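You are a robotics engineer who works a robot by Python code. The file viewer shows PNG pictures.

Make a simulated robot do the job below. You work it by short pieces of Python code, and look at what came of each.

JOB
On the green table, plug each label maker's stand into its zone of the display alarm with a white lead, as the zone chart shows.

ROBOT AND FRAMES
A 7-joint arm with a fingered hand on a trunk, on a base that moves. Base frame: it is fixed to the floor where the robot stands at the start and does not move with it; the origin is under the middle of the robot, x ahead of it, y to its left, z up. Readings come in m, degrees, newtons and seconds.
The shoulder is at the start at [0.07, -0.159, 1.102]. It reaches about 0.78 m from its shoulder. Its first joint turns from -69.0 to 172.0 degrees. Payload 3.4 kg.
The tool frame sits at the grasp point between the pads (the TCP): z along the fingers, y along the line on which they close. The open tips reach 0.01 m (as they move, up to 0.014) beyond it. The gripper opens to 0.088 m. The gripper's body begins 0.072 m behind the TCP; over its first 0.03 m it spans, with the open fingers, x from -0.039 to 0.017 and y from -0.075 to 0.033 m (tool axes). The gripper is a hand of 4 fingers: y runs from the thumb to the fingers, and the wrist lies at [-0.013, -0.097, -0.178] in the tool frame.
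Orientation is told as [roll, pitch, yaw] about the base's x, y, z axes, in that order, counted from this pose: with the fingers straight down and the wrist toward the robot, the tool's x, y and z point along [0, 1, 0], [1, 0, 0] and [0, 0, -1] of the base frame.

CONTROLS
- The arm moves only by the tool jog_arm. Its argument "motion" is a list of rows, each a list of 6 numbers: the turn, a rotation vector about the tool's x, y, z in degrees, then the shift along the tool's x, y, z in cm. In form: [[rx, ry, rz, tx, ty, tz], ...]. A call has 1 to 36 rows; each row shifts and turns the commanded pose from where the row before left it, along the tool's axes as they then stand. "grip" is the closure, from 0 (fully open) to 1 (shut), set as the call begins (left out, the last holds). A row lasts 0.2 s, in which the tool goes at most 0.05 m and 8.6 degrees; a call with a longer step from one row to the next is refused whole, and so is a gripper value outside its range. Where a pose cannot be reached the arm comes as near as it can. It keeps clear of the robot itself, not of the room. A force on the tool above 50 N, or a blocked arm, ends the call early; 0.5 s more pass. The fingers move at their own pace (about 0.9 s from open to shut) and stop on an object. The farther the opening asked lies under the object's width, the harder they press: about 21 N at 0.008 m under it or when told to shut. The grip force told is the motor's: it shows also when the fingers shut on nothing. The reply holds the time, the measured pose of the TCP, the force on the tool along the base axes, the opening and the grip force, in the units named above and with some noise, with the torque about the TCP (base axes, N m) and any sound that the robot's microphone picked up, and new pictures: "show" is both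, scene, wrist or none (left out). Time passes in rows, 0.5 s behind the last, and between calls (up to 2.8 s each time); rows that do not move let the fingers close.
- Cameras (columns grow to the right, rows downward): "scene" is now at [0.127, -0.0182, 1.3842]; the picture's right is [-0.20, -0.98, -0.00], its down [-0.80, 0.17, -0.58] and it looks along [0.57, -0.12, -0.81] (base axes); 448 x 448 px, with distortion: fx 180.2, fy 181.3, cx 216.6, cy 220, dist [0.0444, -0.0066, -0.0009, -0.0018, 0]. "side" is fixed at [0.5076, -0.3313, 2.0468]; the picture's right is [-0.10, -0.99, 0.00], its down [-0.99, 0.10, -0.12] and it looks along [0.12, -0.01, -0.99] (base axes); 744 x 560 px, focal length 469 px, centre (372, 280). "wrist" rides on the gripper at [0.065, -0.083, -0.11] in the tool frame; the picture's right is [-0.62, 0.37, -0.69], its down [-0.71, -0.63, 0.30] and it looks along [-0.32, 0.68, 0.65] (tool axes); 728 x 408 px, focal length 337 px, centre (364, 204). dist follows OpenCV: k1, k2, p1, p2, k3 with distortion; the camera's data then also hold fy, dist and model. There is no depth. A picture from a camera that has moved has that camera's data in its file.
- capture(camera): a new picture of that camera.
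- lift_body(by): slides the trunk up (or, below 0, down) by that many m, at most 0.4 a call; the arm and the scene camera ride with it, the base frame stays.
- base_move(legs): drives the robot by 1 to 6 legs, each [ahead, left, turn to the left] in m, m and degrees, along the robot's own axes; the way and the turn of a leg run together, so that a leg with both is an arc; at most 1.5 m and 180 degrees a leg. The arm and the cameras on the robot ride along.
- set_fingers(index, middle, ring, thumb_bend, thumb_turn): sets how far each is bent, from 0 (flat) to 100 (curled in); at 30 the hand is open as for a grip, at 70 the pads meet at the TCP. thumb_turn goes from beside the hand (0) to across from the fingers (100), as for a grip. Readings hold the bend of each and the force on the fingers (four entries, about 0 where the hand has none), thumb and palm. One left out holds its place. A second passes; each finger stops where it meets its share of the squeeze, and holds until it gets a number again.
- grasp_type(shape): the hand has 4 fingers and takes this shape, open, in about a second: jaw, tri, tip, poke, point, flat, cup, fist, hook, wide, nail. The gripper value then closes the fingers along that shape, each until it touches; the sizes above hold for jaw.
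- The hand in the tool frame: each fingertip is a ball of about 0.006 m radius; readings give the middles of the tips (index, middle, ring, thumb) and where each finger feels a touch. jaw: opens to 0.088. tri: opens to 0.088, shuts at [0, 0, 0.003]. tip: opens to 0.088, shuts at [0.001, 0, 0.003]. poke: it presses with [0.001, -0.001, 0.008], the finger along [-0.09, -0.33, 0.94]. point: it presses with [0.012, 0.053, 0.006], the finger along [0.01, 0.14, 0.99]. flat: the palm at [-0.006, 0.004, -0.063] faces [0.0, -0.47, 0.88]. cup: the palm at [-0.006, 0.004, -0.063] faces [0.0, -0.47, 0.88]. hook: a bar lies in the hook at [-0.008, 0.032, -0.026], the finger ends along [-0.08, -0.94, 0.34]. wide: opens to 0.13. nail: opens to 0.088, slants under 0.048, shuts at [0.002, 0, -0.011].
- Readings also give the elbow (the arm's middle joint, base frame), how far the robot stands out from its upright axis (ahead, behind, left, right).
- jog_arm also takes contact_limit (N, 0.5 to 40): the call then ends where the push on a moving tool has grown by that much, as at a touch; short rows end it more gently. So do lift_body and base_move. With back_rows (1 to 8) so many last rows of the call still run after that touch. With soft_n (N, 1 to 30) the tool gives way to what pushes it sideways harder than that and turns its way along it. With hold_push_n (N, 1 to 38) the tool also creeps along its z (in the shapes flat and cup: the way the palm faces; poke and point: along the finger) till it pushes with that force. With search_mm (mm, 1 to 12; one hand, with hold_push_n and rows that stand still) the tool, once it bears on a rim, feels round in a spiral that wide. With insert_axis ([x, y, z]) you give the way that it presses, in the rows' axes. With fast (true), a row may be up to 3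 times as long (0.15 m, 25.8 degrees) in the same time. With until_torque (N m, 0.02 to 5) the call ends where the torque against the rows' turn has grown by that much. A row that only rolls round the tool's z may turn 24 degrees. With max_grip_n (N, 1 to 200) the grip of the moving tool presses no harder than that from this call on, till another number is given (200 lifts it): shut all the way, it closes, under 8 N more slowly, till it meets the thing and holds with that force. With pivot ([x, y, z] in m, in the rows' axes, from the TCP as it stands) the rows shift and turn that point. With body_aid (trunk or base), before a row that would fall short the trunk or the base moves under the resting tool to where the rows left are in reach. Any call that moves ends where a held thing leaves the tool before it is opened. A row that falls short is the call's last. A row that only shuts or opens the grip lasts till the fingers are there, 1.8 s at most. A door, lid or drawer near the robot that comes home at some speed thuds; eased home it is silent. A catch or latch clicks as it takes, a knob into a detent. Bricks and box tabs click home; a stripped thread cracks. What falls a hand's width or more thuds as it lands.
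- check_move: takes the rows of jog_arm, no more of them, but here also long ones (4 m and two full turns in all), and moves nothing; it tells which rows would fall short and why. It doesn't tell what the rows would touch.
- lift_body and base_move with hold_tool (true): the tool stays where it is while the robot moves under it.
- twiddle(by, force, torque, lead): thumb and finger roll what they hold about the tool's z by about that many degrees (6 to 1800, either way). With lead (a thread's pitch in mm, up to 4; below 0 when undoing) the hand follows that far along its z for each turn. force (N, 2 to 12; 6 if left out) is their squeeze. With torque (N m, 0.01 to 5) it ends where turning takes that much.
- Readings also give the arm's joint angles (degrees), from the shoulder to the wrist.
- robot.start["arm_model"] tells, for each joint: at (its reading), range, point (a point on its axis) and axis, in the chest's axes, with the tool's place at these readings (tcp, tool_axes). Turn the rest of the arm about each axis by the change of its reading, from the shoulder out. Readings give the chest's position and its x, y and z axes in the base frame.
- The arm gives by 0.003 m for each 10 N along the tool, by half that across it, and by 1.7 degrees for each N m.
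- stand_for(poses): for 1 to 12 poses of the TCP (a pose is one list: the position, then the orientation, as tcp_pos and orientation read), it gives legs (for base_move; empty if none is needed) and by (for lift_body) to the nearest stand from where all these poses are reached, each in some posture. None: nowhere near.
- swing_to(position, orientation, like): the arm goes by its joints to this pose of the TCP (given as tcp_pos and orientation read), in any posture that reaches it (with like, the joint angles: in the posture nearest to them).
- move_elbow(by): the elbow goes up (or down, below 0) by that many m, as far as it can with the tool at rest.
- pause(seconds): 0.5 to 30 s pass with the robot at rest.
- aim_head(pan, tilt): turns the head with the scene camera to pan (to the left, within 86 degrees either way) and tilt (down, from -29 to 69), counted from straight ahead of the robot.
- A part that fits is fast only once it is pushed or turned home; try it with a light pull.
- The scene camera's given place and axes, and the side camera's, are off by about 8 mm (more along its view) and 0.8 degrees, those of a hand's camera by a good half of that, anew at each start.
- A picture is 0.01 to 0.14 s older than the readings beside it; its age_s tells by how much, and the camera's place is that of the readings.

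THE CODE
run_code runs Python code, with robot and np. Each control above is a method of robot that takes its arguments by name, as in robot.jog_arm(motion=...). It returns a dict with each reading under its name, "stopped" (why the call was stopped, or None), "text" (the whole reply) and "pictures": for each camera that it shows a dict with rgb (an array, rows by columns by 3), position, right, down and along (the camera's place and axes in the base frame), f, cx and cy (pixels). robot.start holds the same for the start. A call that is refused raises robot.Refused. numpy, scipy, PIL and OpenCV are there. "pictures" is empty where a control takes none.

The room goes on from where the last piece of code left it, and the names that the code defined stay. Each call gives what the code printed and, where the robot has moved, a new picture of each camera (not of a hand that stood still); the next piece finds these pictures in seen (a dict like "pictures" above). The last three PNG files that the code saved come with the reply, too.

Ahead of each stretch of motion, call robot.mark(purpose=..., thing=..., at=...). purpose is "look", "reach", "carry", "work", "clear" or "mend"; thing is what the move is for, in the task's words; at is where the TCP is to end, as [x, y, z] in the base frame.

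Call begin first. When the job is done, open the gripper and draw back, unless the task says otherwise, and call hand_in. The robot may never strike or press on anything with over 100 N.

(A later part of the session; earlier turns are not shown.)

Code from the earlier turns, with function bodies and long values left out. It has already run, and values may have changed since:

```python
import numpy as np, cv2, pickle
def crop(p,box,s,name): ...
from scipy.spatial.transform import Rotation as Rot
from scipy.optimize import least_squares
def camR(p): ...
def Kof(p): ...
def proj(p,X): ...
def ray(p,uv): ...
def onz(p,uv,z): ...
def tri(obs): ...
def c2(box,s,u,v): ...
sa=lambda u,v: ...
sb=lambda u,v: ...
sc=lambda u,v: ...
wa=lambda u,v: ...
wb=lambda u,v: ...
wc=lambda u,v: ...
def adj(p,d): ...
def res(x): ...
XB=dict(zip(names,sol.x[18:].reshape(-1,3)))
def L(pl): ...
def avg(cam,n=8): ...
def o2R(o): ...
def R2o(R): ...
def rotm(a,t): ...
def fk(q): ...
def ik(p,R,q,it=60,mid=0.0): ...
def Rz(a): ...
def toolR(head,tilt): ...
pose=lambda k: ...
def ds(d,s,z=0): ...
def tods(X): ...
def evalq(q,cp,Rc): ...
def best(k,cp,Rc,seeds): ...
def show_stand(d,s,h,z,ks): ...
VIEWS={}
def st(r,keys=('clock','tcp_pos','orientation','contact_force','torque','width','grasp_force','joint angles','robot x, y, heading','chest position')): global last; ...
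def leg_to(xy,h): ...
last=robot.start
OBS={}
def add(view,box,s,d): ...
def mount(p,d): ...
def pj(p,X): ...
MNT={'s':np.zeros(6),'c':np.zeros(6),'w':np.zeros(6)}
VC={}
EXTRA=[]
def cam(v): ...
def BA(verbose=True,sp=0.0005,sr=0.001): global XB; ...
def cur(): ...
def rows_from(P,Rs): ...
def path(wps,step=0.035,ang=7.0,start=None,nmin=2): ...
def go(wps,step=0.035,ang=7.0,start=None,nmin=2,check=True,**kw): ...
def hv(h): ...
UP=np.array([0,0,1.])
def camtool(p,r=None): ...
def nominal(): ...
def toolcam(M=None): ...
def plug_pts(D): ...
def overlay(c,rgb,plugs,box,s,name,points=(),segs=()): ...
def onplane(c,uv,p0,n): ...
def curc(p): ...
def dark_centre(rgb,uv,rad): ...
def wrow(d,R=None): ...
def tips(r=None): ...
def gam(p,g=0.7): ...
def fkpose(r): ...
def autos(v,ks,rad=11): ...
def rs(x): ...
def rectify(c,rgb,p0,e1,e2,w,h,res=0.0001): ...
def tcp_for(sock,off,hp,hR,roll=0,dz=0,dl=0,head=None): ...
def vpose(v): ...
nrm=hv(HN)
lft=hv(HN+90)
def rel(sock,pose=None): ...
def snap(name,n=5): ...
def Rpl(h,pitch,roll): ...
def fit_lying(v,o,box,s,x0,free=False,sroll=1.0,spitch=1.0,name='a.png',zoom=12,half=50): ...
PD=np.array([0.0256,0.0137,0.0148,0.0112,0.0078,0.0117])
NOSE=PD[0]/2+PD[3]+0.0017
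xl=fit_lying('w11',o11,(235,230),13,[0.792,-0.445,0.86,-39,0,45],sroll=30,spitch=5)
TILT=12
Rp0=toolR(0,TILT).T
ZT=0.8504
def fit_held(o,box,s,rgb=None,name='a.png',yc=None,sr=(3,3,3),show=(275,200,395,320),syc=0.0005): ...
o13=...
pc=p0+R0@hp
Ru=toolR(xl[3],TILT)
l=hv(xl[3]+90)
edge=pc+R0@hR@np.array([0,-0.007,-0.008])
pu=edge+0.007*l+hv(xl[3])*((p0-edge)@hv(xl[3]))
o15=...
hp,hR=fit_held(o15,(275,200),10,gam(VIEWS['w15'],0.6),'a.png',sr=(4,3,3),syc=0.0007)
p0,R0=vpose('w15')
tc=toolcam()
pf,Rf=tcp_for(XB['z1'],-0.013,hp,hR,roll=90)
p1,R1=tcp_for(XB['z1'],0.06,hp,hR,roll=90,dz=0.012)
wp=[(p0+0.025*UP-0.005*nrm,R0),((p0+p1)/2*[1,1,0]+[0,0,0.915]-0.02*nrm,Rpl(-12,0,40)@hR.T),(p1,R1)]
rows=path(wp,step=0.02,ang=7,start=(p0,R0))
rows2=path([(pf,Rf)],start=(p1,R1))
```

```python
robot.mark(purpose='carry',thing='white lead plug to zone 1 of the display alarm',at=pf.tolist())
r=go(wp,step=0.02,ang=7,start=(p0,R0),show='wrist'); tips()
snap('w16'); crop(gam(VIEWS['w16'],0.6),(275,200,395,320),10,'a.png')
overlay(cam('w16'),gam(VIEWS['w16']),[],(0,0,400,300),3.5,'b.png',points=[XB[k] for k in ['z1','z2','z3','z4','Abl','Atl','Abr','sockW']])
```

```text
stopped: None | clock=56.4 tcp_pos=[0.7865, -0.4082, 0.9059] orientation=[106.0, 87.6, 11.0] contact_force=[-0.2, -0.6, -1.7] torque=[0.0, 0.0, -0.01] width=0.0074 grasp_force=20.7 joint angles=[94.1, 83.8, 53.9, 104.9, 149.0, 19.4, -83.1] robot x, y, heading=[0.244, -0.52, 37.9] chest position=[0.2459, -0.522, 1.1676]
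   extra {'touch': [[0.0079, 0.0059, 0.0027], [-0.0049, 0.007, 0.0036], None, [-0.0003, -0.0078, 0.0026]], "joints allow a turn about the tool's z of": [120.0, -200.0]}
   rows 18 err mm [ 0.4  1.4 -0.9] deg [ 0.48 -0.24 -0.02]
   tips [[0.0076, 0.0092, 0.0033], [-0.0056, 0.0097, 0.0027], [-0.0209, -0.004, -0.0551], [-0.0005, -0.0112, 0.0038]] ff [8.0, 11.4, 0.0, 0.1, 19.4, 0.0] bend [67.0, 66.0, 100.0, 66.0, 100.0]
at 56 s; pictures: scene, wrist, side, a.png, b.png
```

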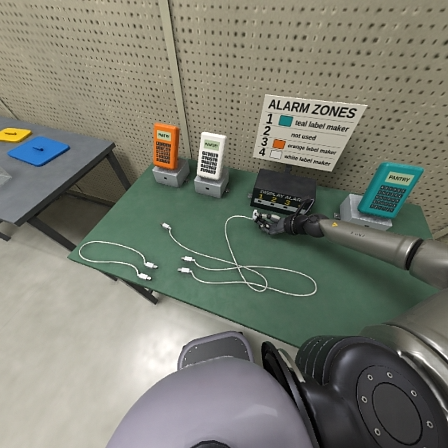

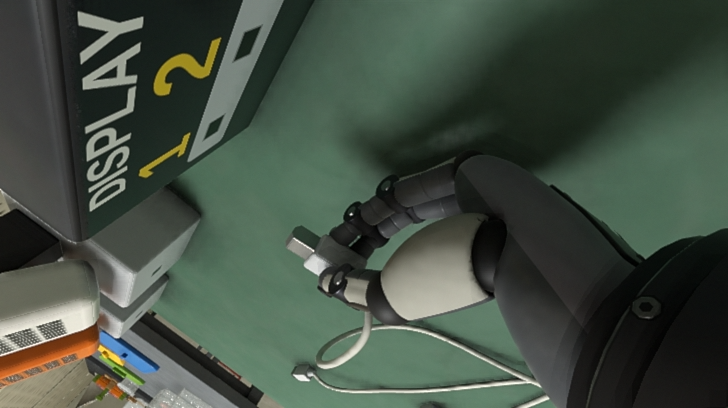

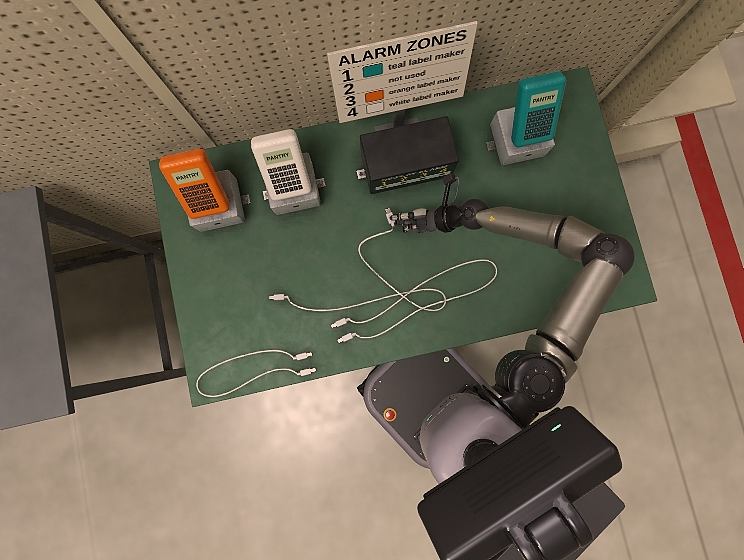

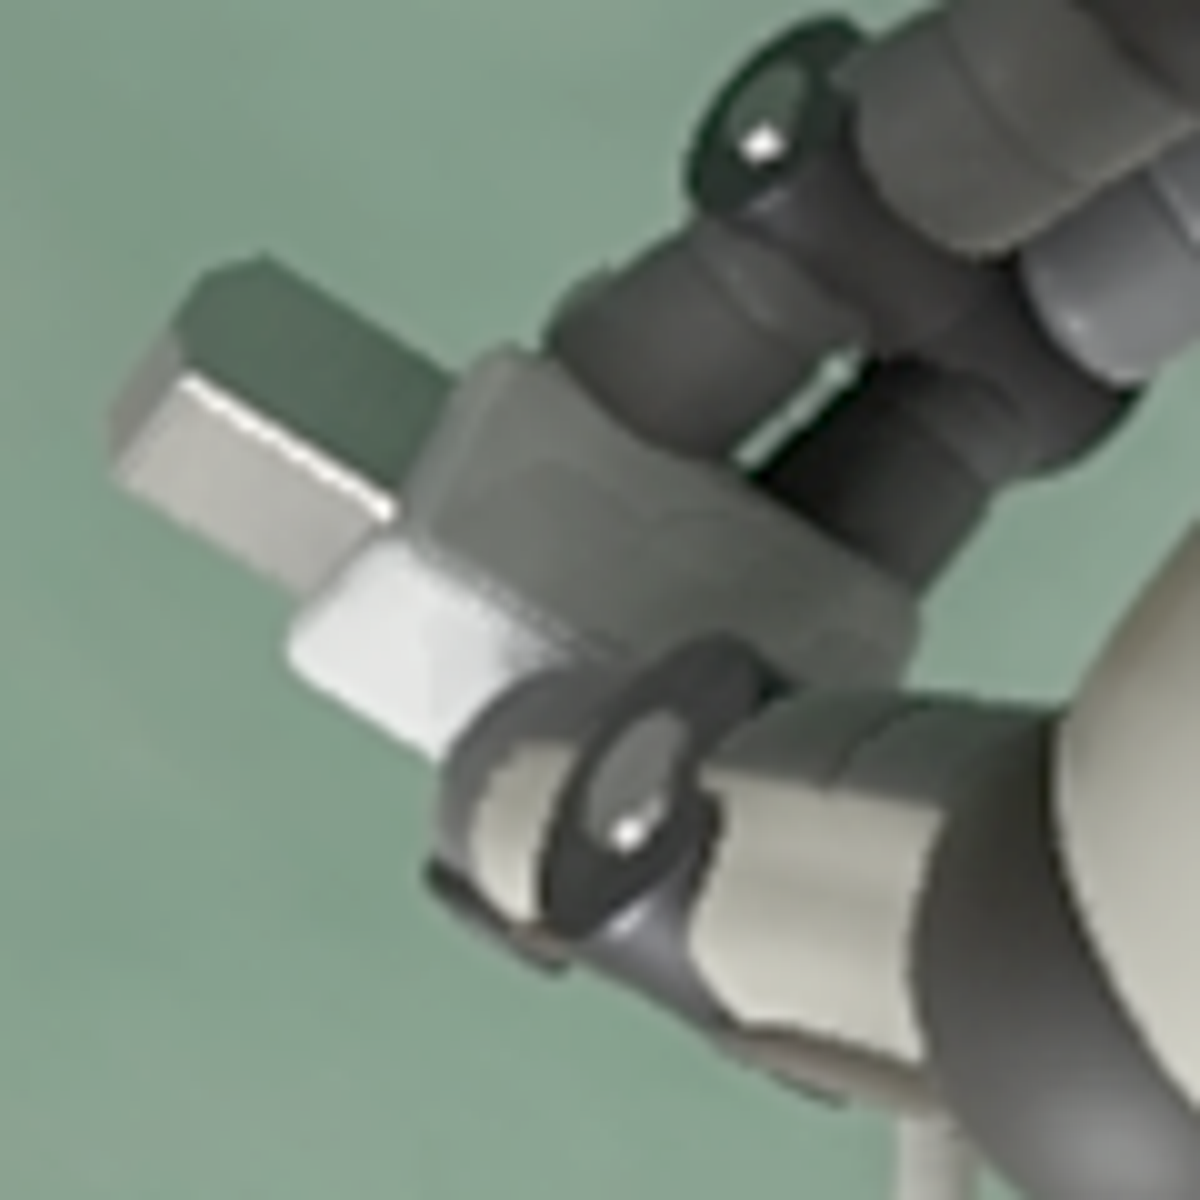

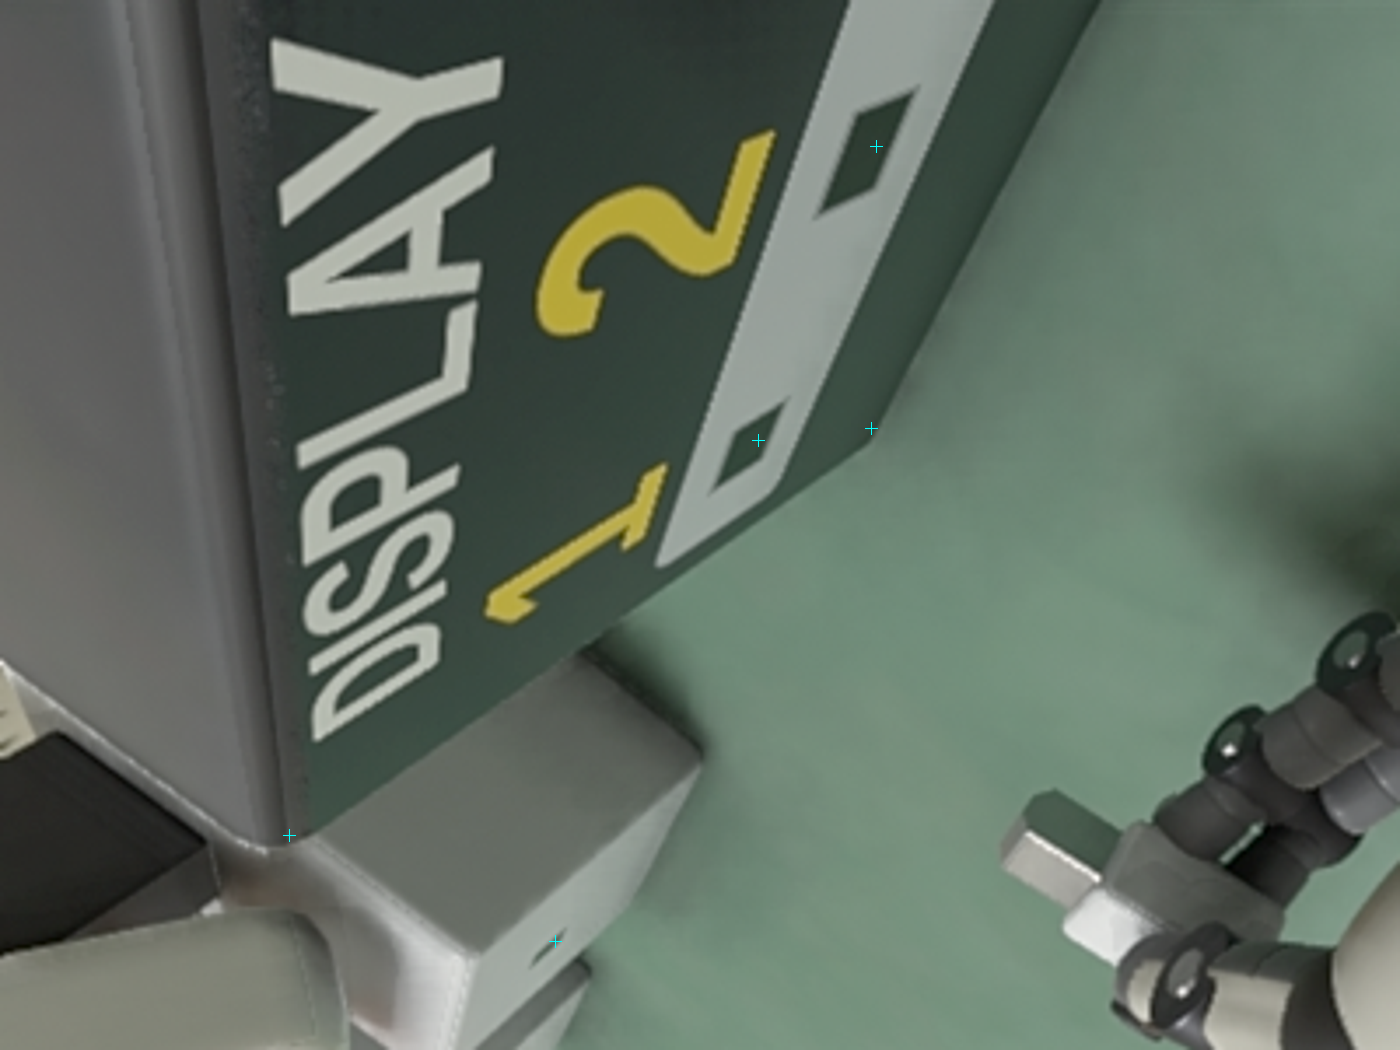

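```python
def sock_rect(v,k,uv0=None,show=None):
    # centre of the dark rectangle, found in a picture rectified to the face
    c=cam(v); X0=XB[k] if uv0 is None else onplane(c,np.array([uv0],float),XB[k],nrm)[0]
    for it in range(3):
        im=rectify(c,VIEWS[v]['rgb'],X0,-lft,-UP,0.013,0.0105); gq=im.astype(float).mean(2)
        lo=np.median(gq[90:120,110:150]); hi=np.median(np.r_[gq[80:130,15:35].ravel(),gq[80:130,-35:-15].ravel()])
        n,lab=cv2.connectedComponents((gq<(lo+hi)/2).astype(np.uint8)); ys,xs=np.nonzero(lab==lab[105,130])
        X0=X0-lft*(xs.mean()-130)*1e-4-UP*(ys.mean()-105)*1e-4
    uv=pj(c,X0)[0]; print(v,k,'size',(xs.std()*12**.5/10).round(1),(ys.std()*12**.5/10).round(1),'shift px',(uv-pj(c,XB[k])[0]).round(1)); return uv
for v,k,uv in (('w6','z1',OBS['z1']['w6']),('w6','z2',OBS['z2']['w6']),('w16','z1',(748/3.5,446/3.5)),('w16','z2',(868/3.5,150/3.5)),('w16','sockW',(549/3.5,948/3.5)),('w12','z2',(84,290)),('w12','z3',(70,130)),('w13','z2',(84,290)),('w13','z3',(70,130))):
    OBS[k][v]=sock_rect(v,k,uv)
EXTRA[1:]=[lambda X,M:(X['A2flu'][2]+X['A2flt'][2]+X['A2flu'][2]+X['A2frt'][2]-4*(ZT+0.008))/4/0.001]
BA(verbose=['sockW','z1','z2','z3','z4','Wbl','sockT','sockO'],sp=0.001,sr=0.001); print({k:(1000*v).round(1) for k,v in VC.items()})
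o16={'Nlt':(186,376),'Nlu':(110,474),'Nrt':(267,252),'nlt':(396,512),'frt':(500,332),'flu':(278,652),'flt':(388,535),'brt':(928,600)}
hp,hR=fit_held(o16,(275,200),10,gam(VIEWS['w16'],0.6),'a.png',sr=(8,8,8),syc=0.0007)
```

```text
w6 z1 size 13.3 9.2 shift px [-0.2 -0.2]
w6 z2 size 13.1 9.2 shift px [-0.3  0.1]
w16 z1 size 13.1 9.3 shift px [-2.6  1.7]
w16 z2 size 13.3 9.3 shift px [-3.  2.]
w16 sockW size 11.1 9.1 shift px [-2.2  2.1]
w12 z2 size 12.7 9.0 shift px [-9.   1.2]
w12 z3 size 12.7 9.0 shift px [-8.7 -1.2]
w13 z2 size 12.9 9.0 shift px [-4.4 -2.3]
w13 z3 size 12.9 9.1 shift px [-4.  -1.7]
rms 0.5410682072696504 
mount {'s': array([ 0.0012, -0.0011,  0.0055, -0.0021, -0.0029, -0.0017]), 'c': array([ 0.0031,  0.0014,  0.008 ,  0.0038, -0.0054,  0.0021]), 'w': array([ 0.0023, -0.0005, -0.0111, -0.0055,  0.0033, -0.0068])} 
sd w [0.0005 0.0005 0.001  0.0018 0.0013 0.0017]
sockO [0.8209 0.0273 0.8951] [1.2 1.  1.1] {'s0': 0.2, 'c0': 0.2, 'c1': 0.0, 'w2': 0.1}
sockW [ 0.8461 -0.1712  0.8954] [0.7 0.7 0.9] {'s0': 0.2, 'c0': 0.1, 'w0': 0.1, 'w1': 0.1, 'c1': 0.2, 'w2': 0.1, 'w3': 0.1, 'w4': 0.1, 'w5': 0.1, 'w16': 0.2}
z1 [ 0.8736 -0.3954  0.8956] [0.6 0.6 0.9] {'s0': 0.3, 'c0': 0.2, 'w0': 0.0, 'w1': 0.0, 'c1': 0.3, 'w3': 0.1, 'w4': 0.0, 'w5': 0.0, 'w6': 0.0, 'w16': 0.1}
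z2 [ 0.8796 -0.4453  0.8957] [0.7 0.6 1. ] {'s0': 0.3, 'c0': 0.1, 'w0': 0.1, 'w1': 0.1, 'c1': 0.1, 'w3': 0.1, 'w4': 0.0, 'w5': 0.0, 'w6': 0.1, 'w16': 0.1, 'w12': 0.0, 'w13': 0.1}
z3 [ 0.8857 -0.495   0.8958] [0.7 0.7 1. ] {'s0': 0.9, 'c0': 0.1, 'w1': 0.1, 'c1': 0.1, 'w3': 0.0, 'w4': 0.0, 'w5': 0.0, 'w6': 0.1, 'w12': 0.0, 'w13': 0.1}
z4 [ 0.8918 -0.545   0.8956] [0.8 0.9 1.1] {'s0': 1.4, 'c0': 0.0, 'w1': 0.2, 'c1': 0.1, 'w6': 0.1}
Wbl [ 0.8417 -0.1126  0.8526] [1.5 1.  1.3] {'s0': 0.6, 'c0': 0.5, 'w0': 0.8, 'w1': 0.2, 'w2': 0.7, 'w3': 0.2}
Atl [ 0.8721 -0.3625  0.9588] [1.4 1.2 1.2] {'s0': 1.8, 'c0': 1.7, 'w0': 0.2, 'w1': 0.7, 'c1': 0.6, 'w3': 0.6}
sockT [ 0.9193 -0.7672  0.8954] [1.7 2.2 1.3] {'c1': 0.9, 's0': 0.5}
{'c0': array([-0.1, -0.3, -0.1,  0.2,  0.1,  0. ]), 'c1': array([ 0.2,  0.4,  0.2, -0.2, -0.2, -0. ]), 's0': array([ 0. , -0. ,  0.1, -0. , -0. , -0. ]), 'w0': array([ 0.2,  0.3, -0.4, -0.2,  0.1, -0. ]), 'w1': array([ 0.3,  0.6, -0.1, -0.3,  0.1, -0.5]), 'w2': array([-0.2,  0. ,  0.4, -0.2, -0.6, -0.1]), 'w3': array([-1.1, -0.6,  0.4, -0.1, -0.2,  0.9]), 'w4': array([ 0.5, -0.3, -0.2,  0.2,  0.1, -0.2]), 'w5': array([ 0.4, -0.4, -0.2,  0.2,  0.1, -0. ]), 'w6': array([-0.2,  0.5, -0.1, -0.1, -0. , -0. ]), 'w12': array([ 0.8, -0.5,  1. ,  0. ,  0.1,  0.1]), 'w13': array([ 0.9,  0.1, -0.8,  0. ,  0. , -0. ]), 'w16': array([-0.3, -0.9,  0.3,  0.4,  0.6, -0.1])}
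held: centre [ 1.6 -0.2  6.6] nose [26.1 -1.9 14.1] roll,pitch(down+),yaw [-1.2  4.8  4. ] res [ 1.   0.3  0.   0.2 -0.2  0.4 -0.2 -1.4  0.4 -1.6 -1.7  0.7 -1.2  1.6  1.2  0.5  1.1 -0.1  0.6  0.5]
at 56 s; pictures: a.png
```

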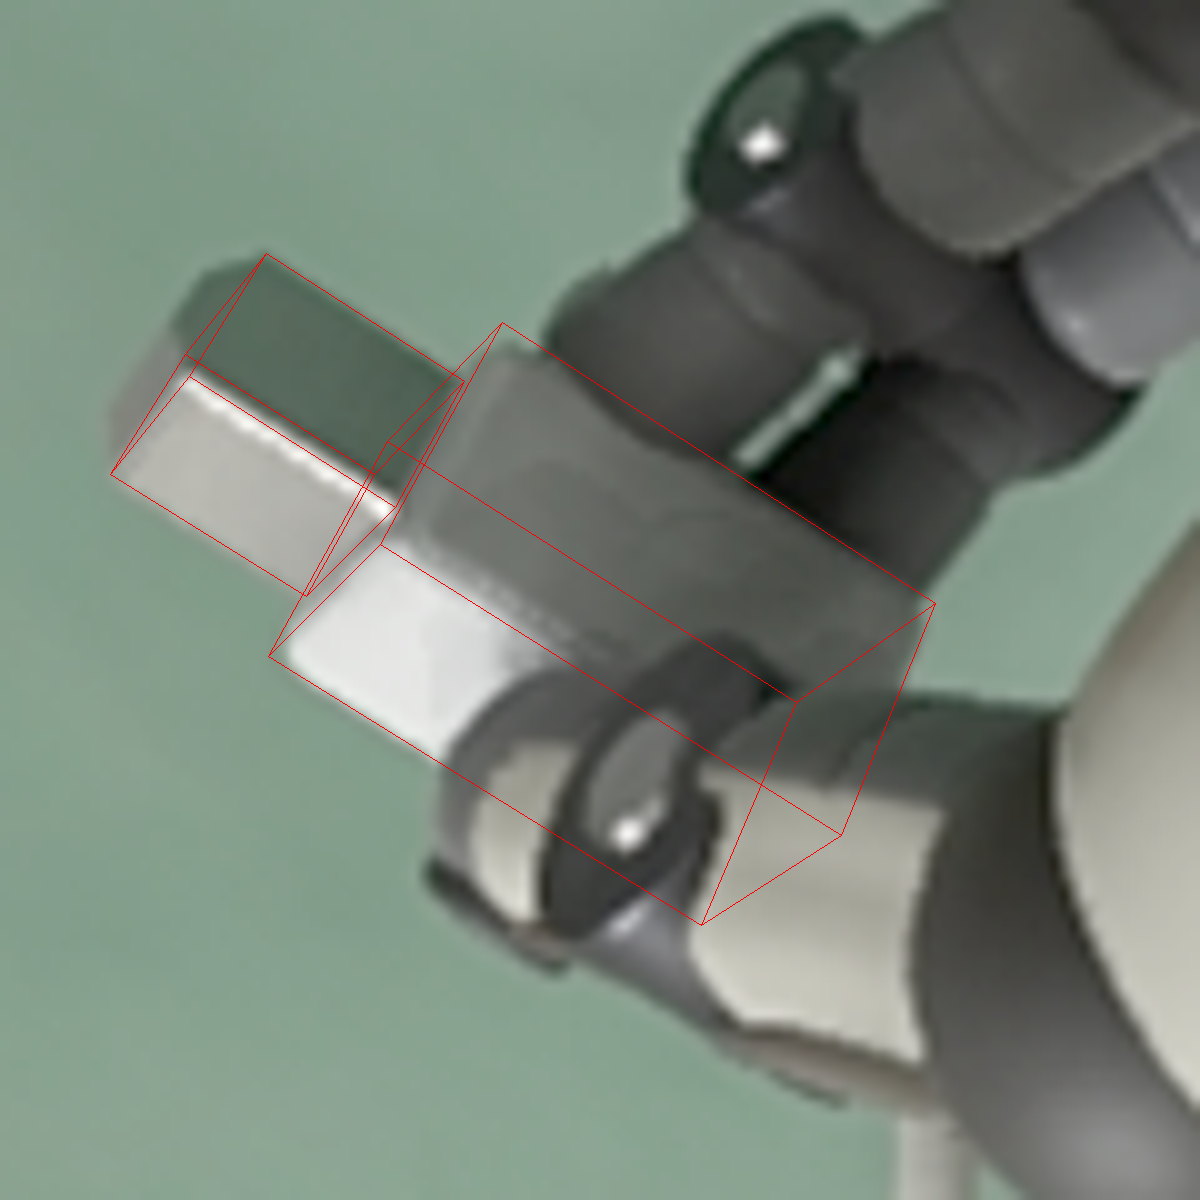

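```python
def other_views(v,hp,hR,sock,zoom=26,half=22):
    p,R=vpose(v); pc=p+R@hp; Rp=R@hR
    for cn,key,nm_ in (('side','s','b.png'),('scene','c','c.png')):
        q,_=avg(cn,10); c=mount(q,MNT[key]); u=pj(c,pc+0.03*nrm)[0].astype(int)
        if key=='c': c=mount(c,np.zeros(6))
        overlay(c,gam(q,0.8),[(pc,Rp)],(u[0]-half,u[1]-half,u[0]+half,u[1]+half),zoom,nm_,points=[XB[k] for k in sock])
other_views('w16',hp,hR,['z1','z2'])
```

```text
at 56 s; pictures: b.png, c.png
```

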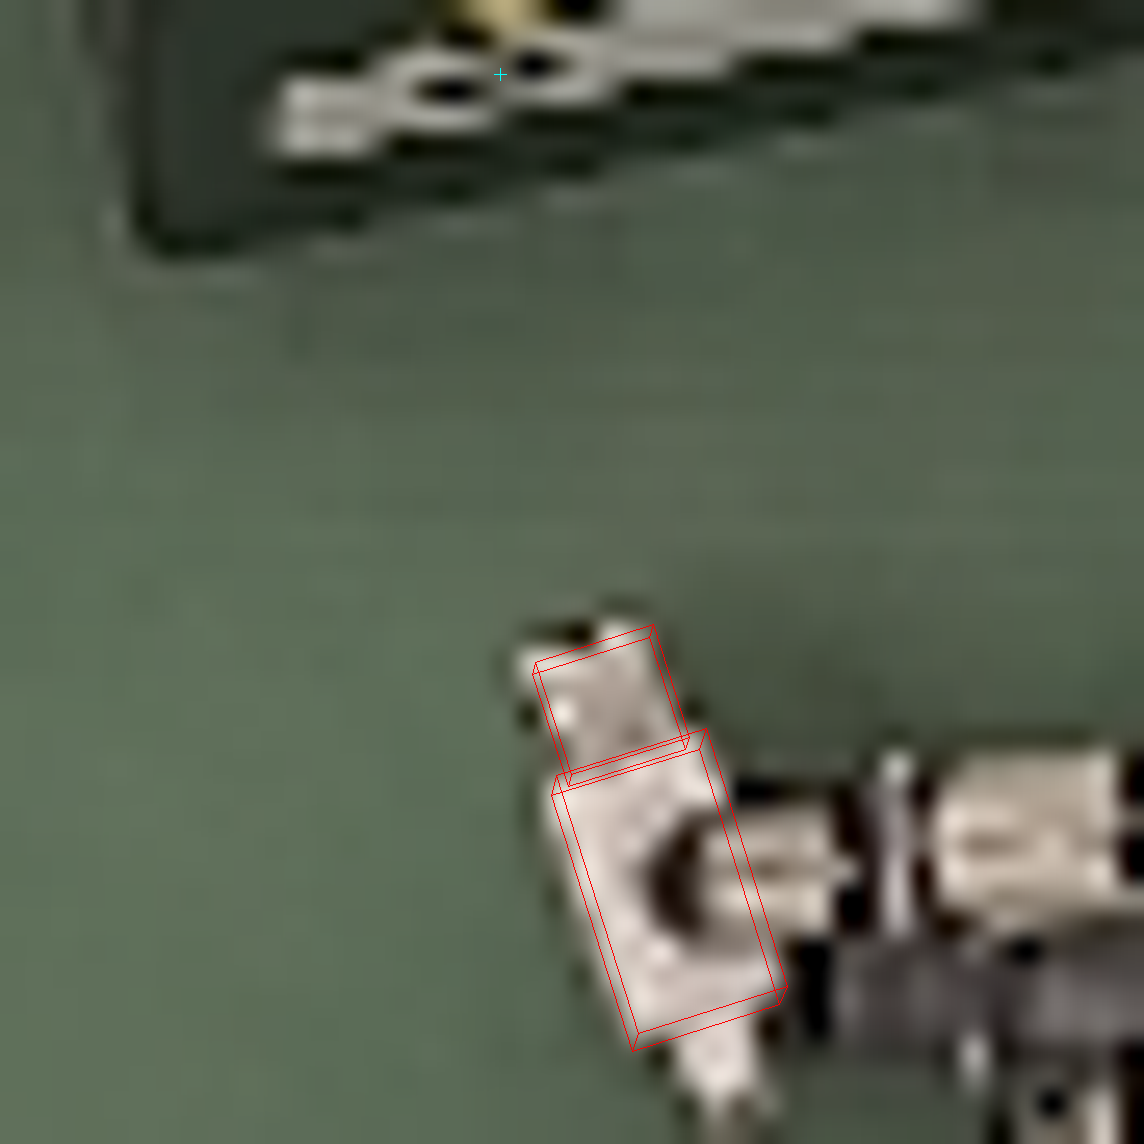

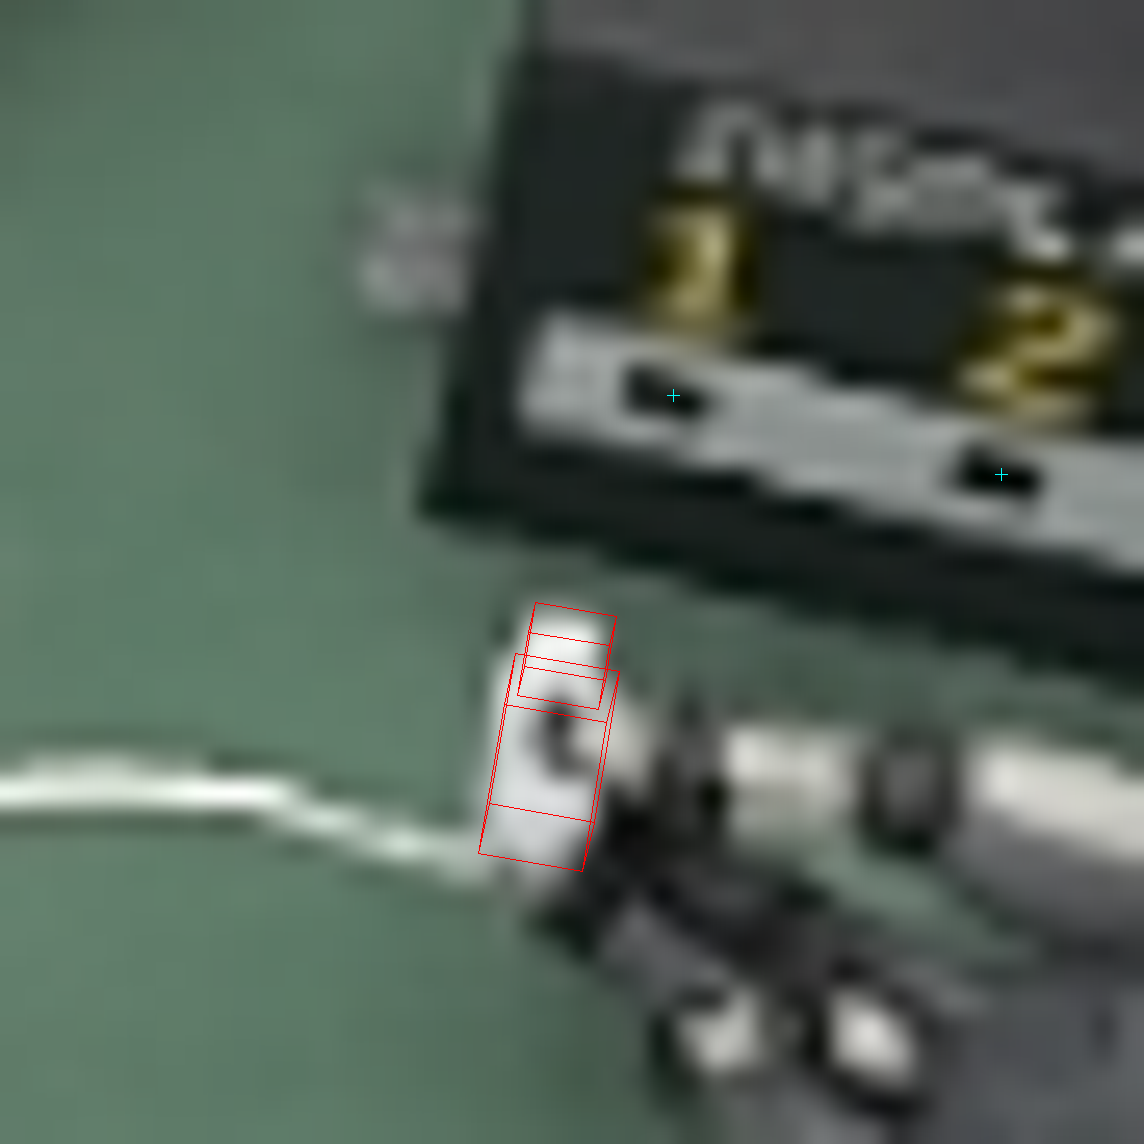

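```python
HN=float(np.degrees(np.arctan2(*(XB['z4']-XB['z1'])[[1,0]]))+90); nrm=hv(HN); lft=hv(HN+90); print(HN)
st0=vpose('w16'); p1,R1=tcp_for(XB['z1'],0.012,hp,hR,roll=90)
r=go([(p1-0.018*nrm+0.002*UP,R1),(p1,R1)],step=0.012,start=st0,show='wrist',contact_limit=6); tips(); print(rel(XB['z1']),rel(XB['z1'],curc(r['pictures']['wrist'])))
snap('w17'); p,R=vpose('w17')
segs=lambda k,a,b,top:[(XB[k]+a*lft+z*UP,XB[k]+b*lft+z*UP) for z in (top,0.0,-0.045)]+[(XB[k]+a*lft-0.045*UP,XB[k]+a*lft+top*UP)]
overlay(cam('w17'),gam(VIEWS['w17'],0.6),[(p+R@hp,R@hR)],(220,150,400,330),7,'a.png',points=[XB['z1']],segs=segs('z1',0.0325,-0.15,0.063))
other_views('w17',hp,hR,['z1','z2'])
```

```text
6.9556331315687885
stopped: None | clock=59.0 tcp_pos=[0.8313, -0.4064, 0.8955] orientation=[-90.4, 85.8, 169.9] contact_force=[0.5, -0.2, 0.3] torque=[0.0, 0.01, -0.02] width=0.0064 grasp_force=20.5 joint angles=[89.2, 77.5, 58.8, 93.4, 157.8, 24.3, -81.6] robot x, y, heading=[0.244, -0.52, 37.9] chest position=[0.2461, -0.5212, 1.1649]
   extra {'touch': [[0.0089, 0.0063, 0.0037], [-0.0042, 0.006, 0.0043], None, [0.0037, -0.0088, 0.0025]], "joints allow a turn about the tool's z of": [100.0, -210.0]}
   rows 6 err mm [-2.1 -0.2 -0.1] deg [-0.1   0.04  0.19]
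   tips [[0.008, 0.0099, 0.0024], [-0.0034, 0.0098, 0.003], [-0.0209, -0.004, -0.0551], [0.0033, -0.0109, 0.0029]] ff [9.3, 11.7, 0.1, 0.0, 20.8, 0.0] bend [67.0, 67.0, 100.0, 66.0, 100.0]
[-14.1   0.2  -0.1] [-12.1  -0.4   0.7]
at 59 s; pictures: scene, wrist, side, a.png, b.png, c.png
```

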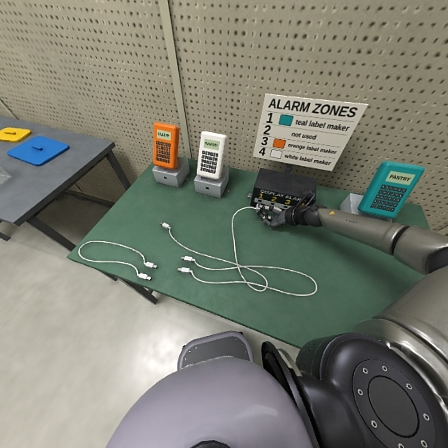

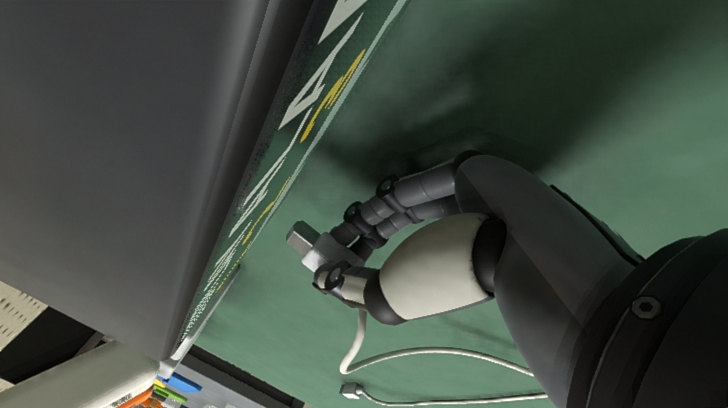

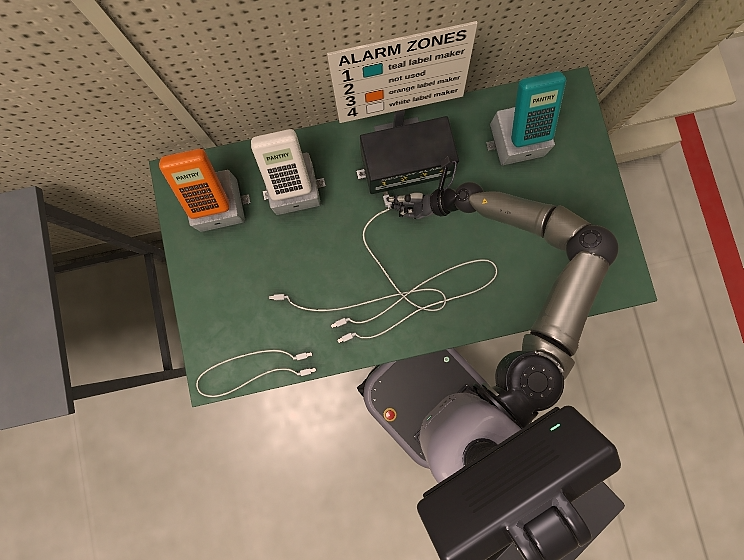

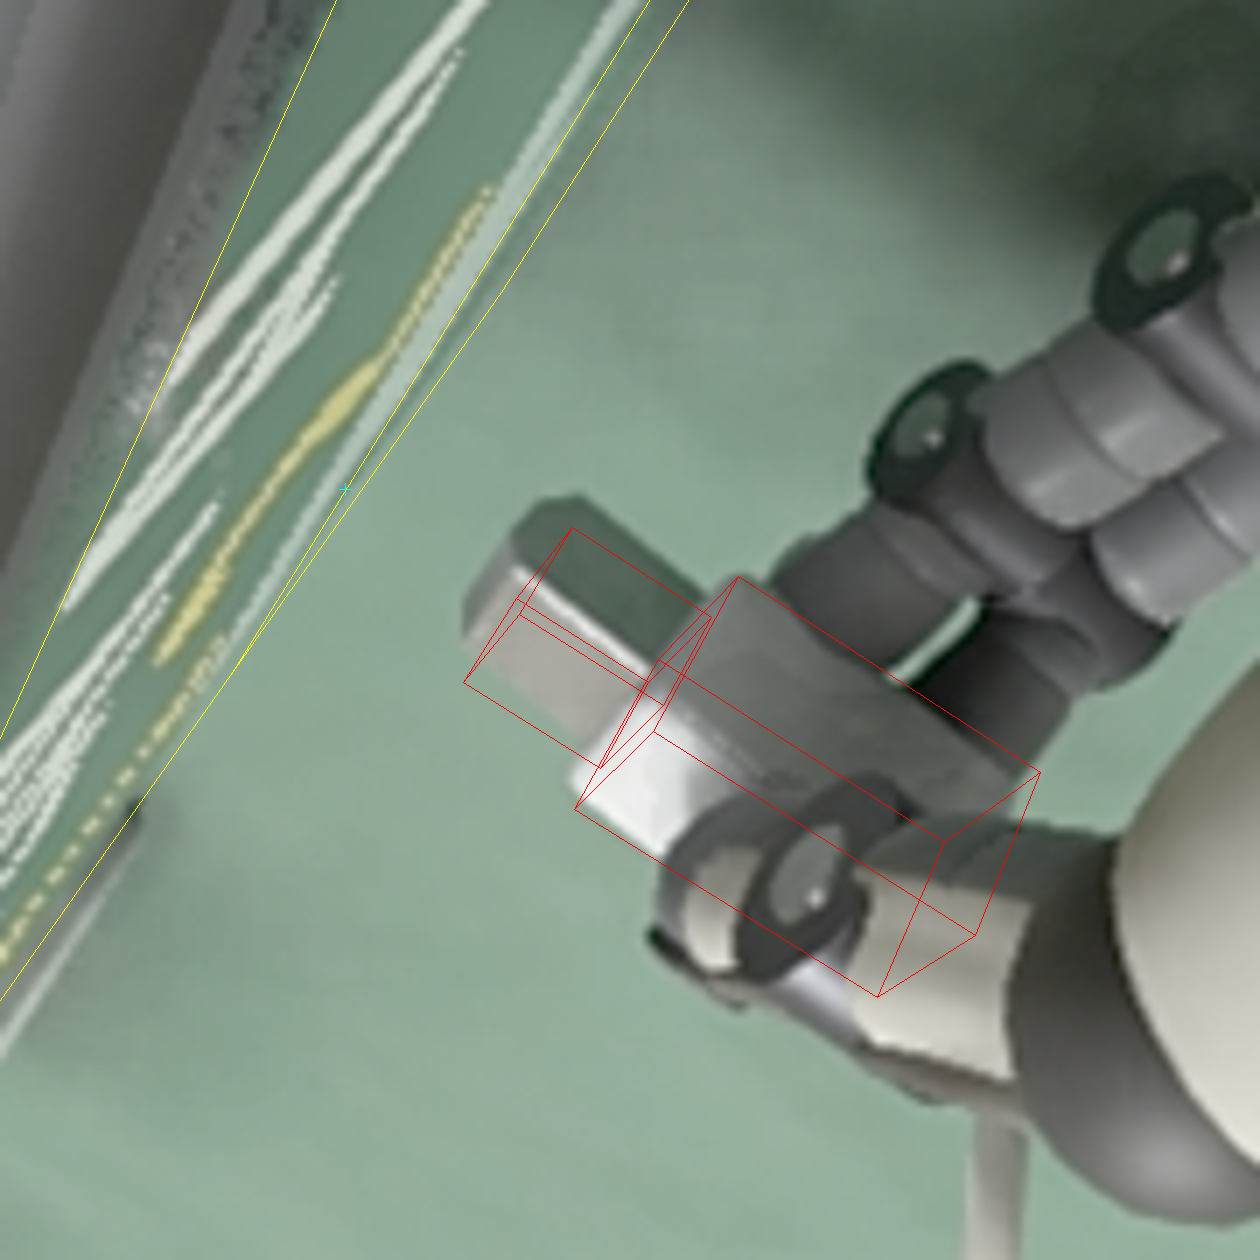

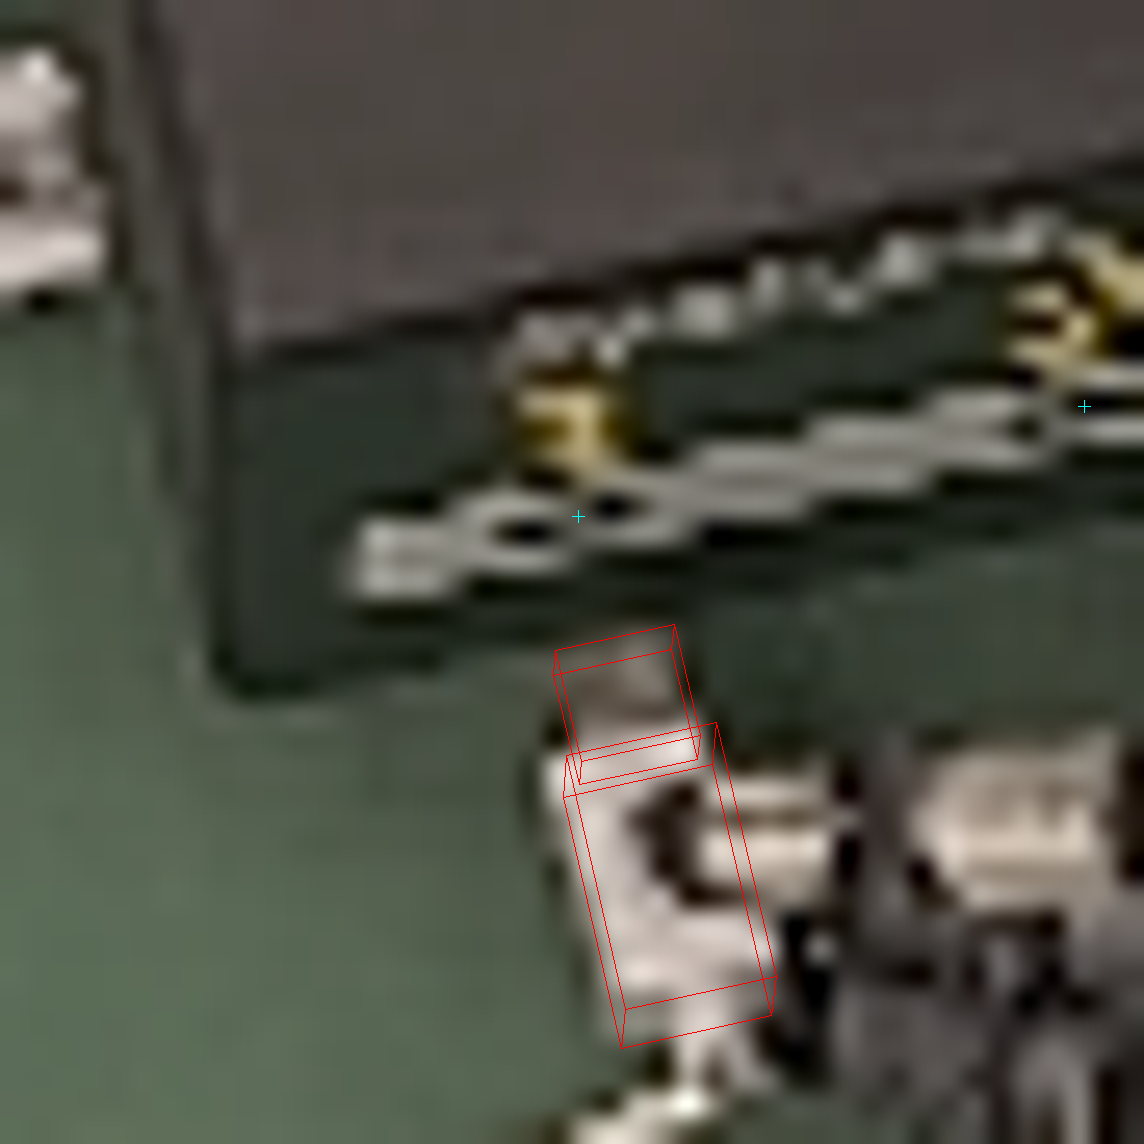

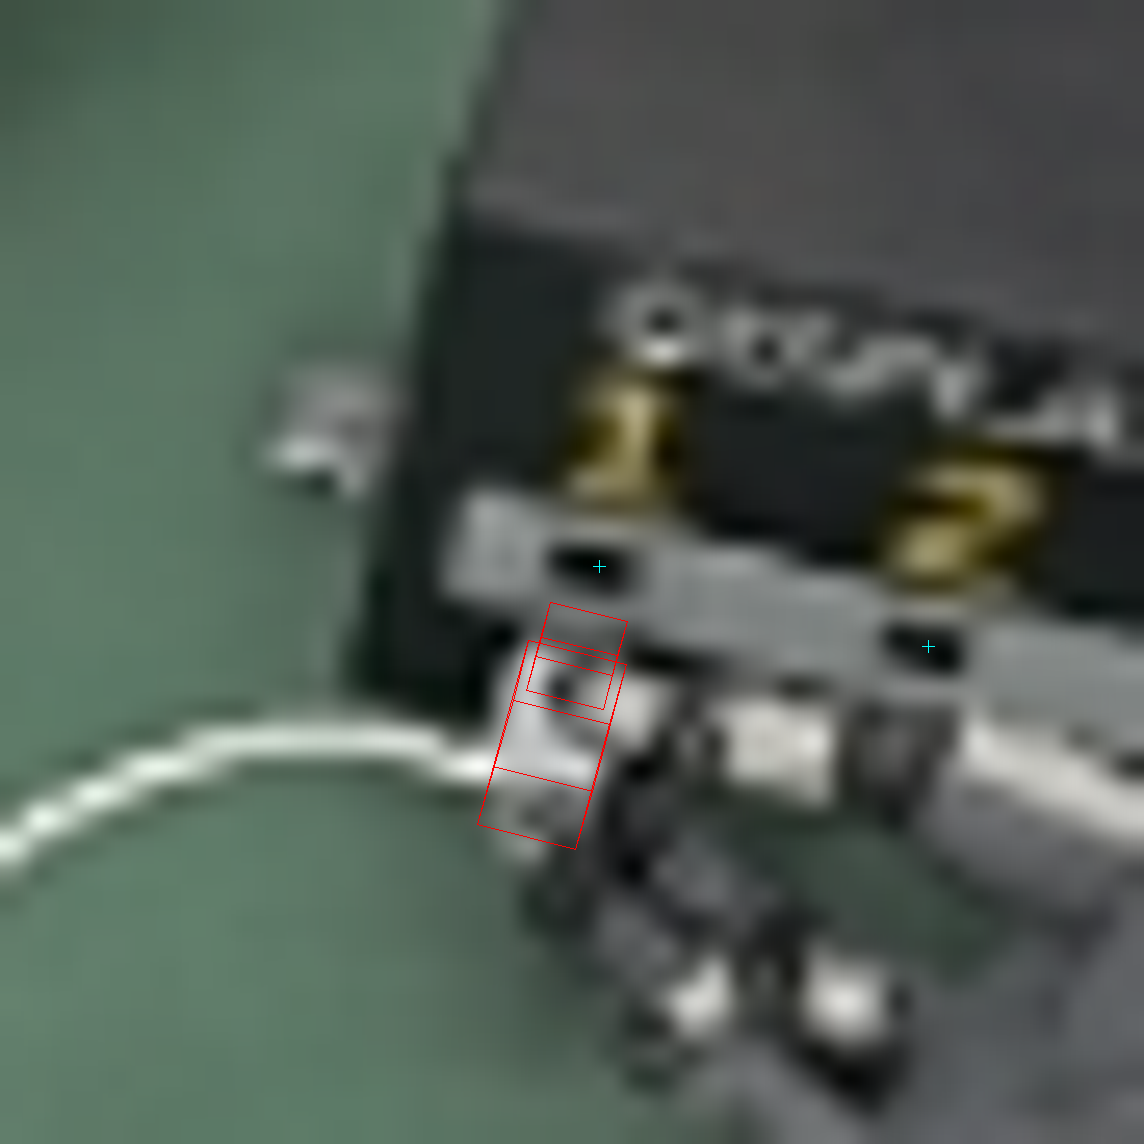

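```python
crop(gam(VIEWS['w17'],0.6),(275,200,395,320),10,'b.png')
o17={'Nlt':(518,568),'Nlu':(465,640),'Nrt':(584,493),'nlt':(652,672),'frt':(742,562),'flu':(563,780),'flt':(643,690),'brt':(1020,778)}
hp,hR=fit_held(o17,(220,150),7,gam(VIEWS['w17'],0.6),'a.png',sr=(8,8,8),syc=0.0007)
print(rel(XB['z1'],vpose('w17')),rel(XB['z1']), Rot.from_matrix(vpose('w17')[1]@hR).as_euler('ZYX',degrees=True))
other_views('w17',hp,hR,['z1','z2'])
```

```text
held: centre [2.5 0.5 8. ] nose [27.   1.8 15.6] roll,pitch(down+),yaw [ 0.   5.3 -2.9] res [ 0.9 -0.1 -0.2  0.5 -0.5  0.2  0.3 -0.2 -0.4 -1.3 -0.6 -0.6 -1.1  0.6  1.1  0.9  0.8  0.   0.7 -0.4]
[-11.2   1.   -3.1] [-13.2   1.5  -3.9] [ 7.5577  6.8902 91.5352]
at 59 s; pictures: a.png, b.png, c.png
```

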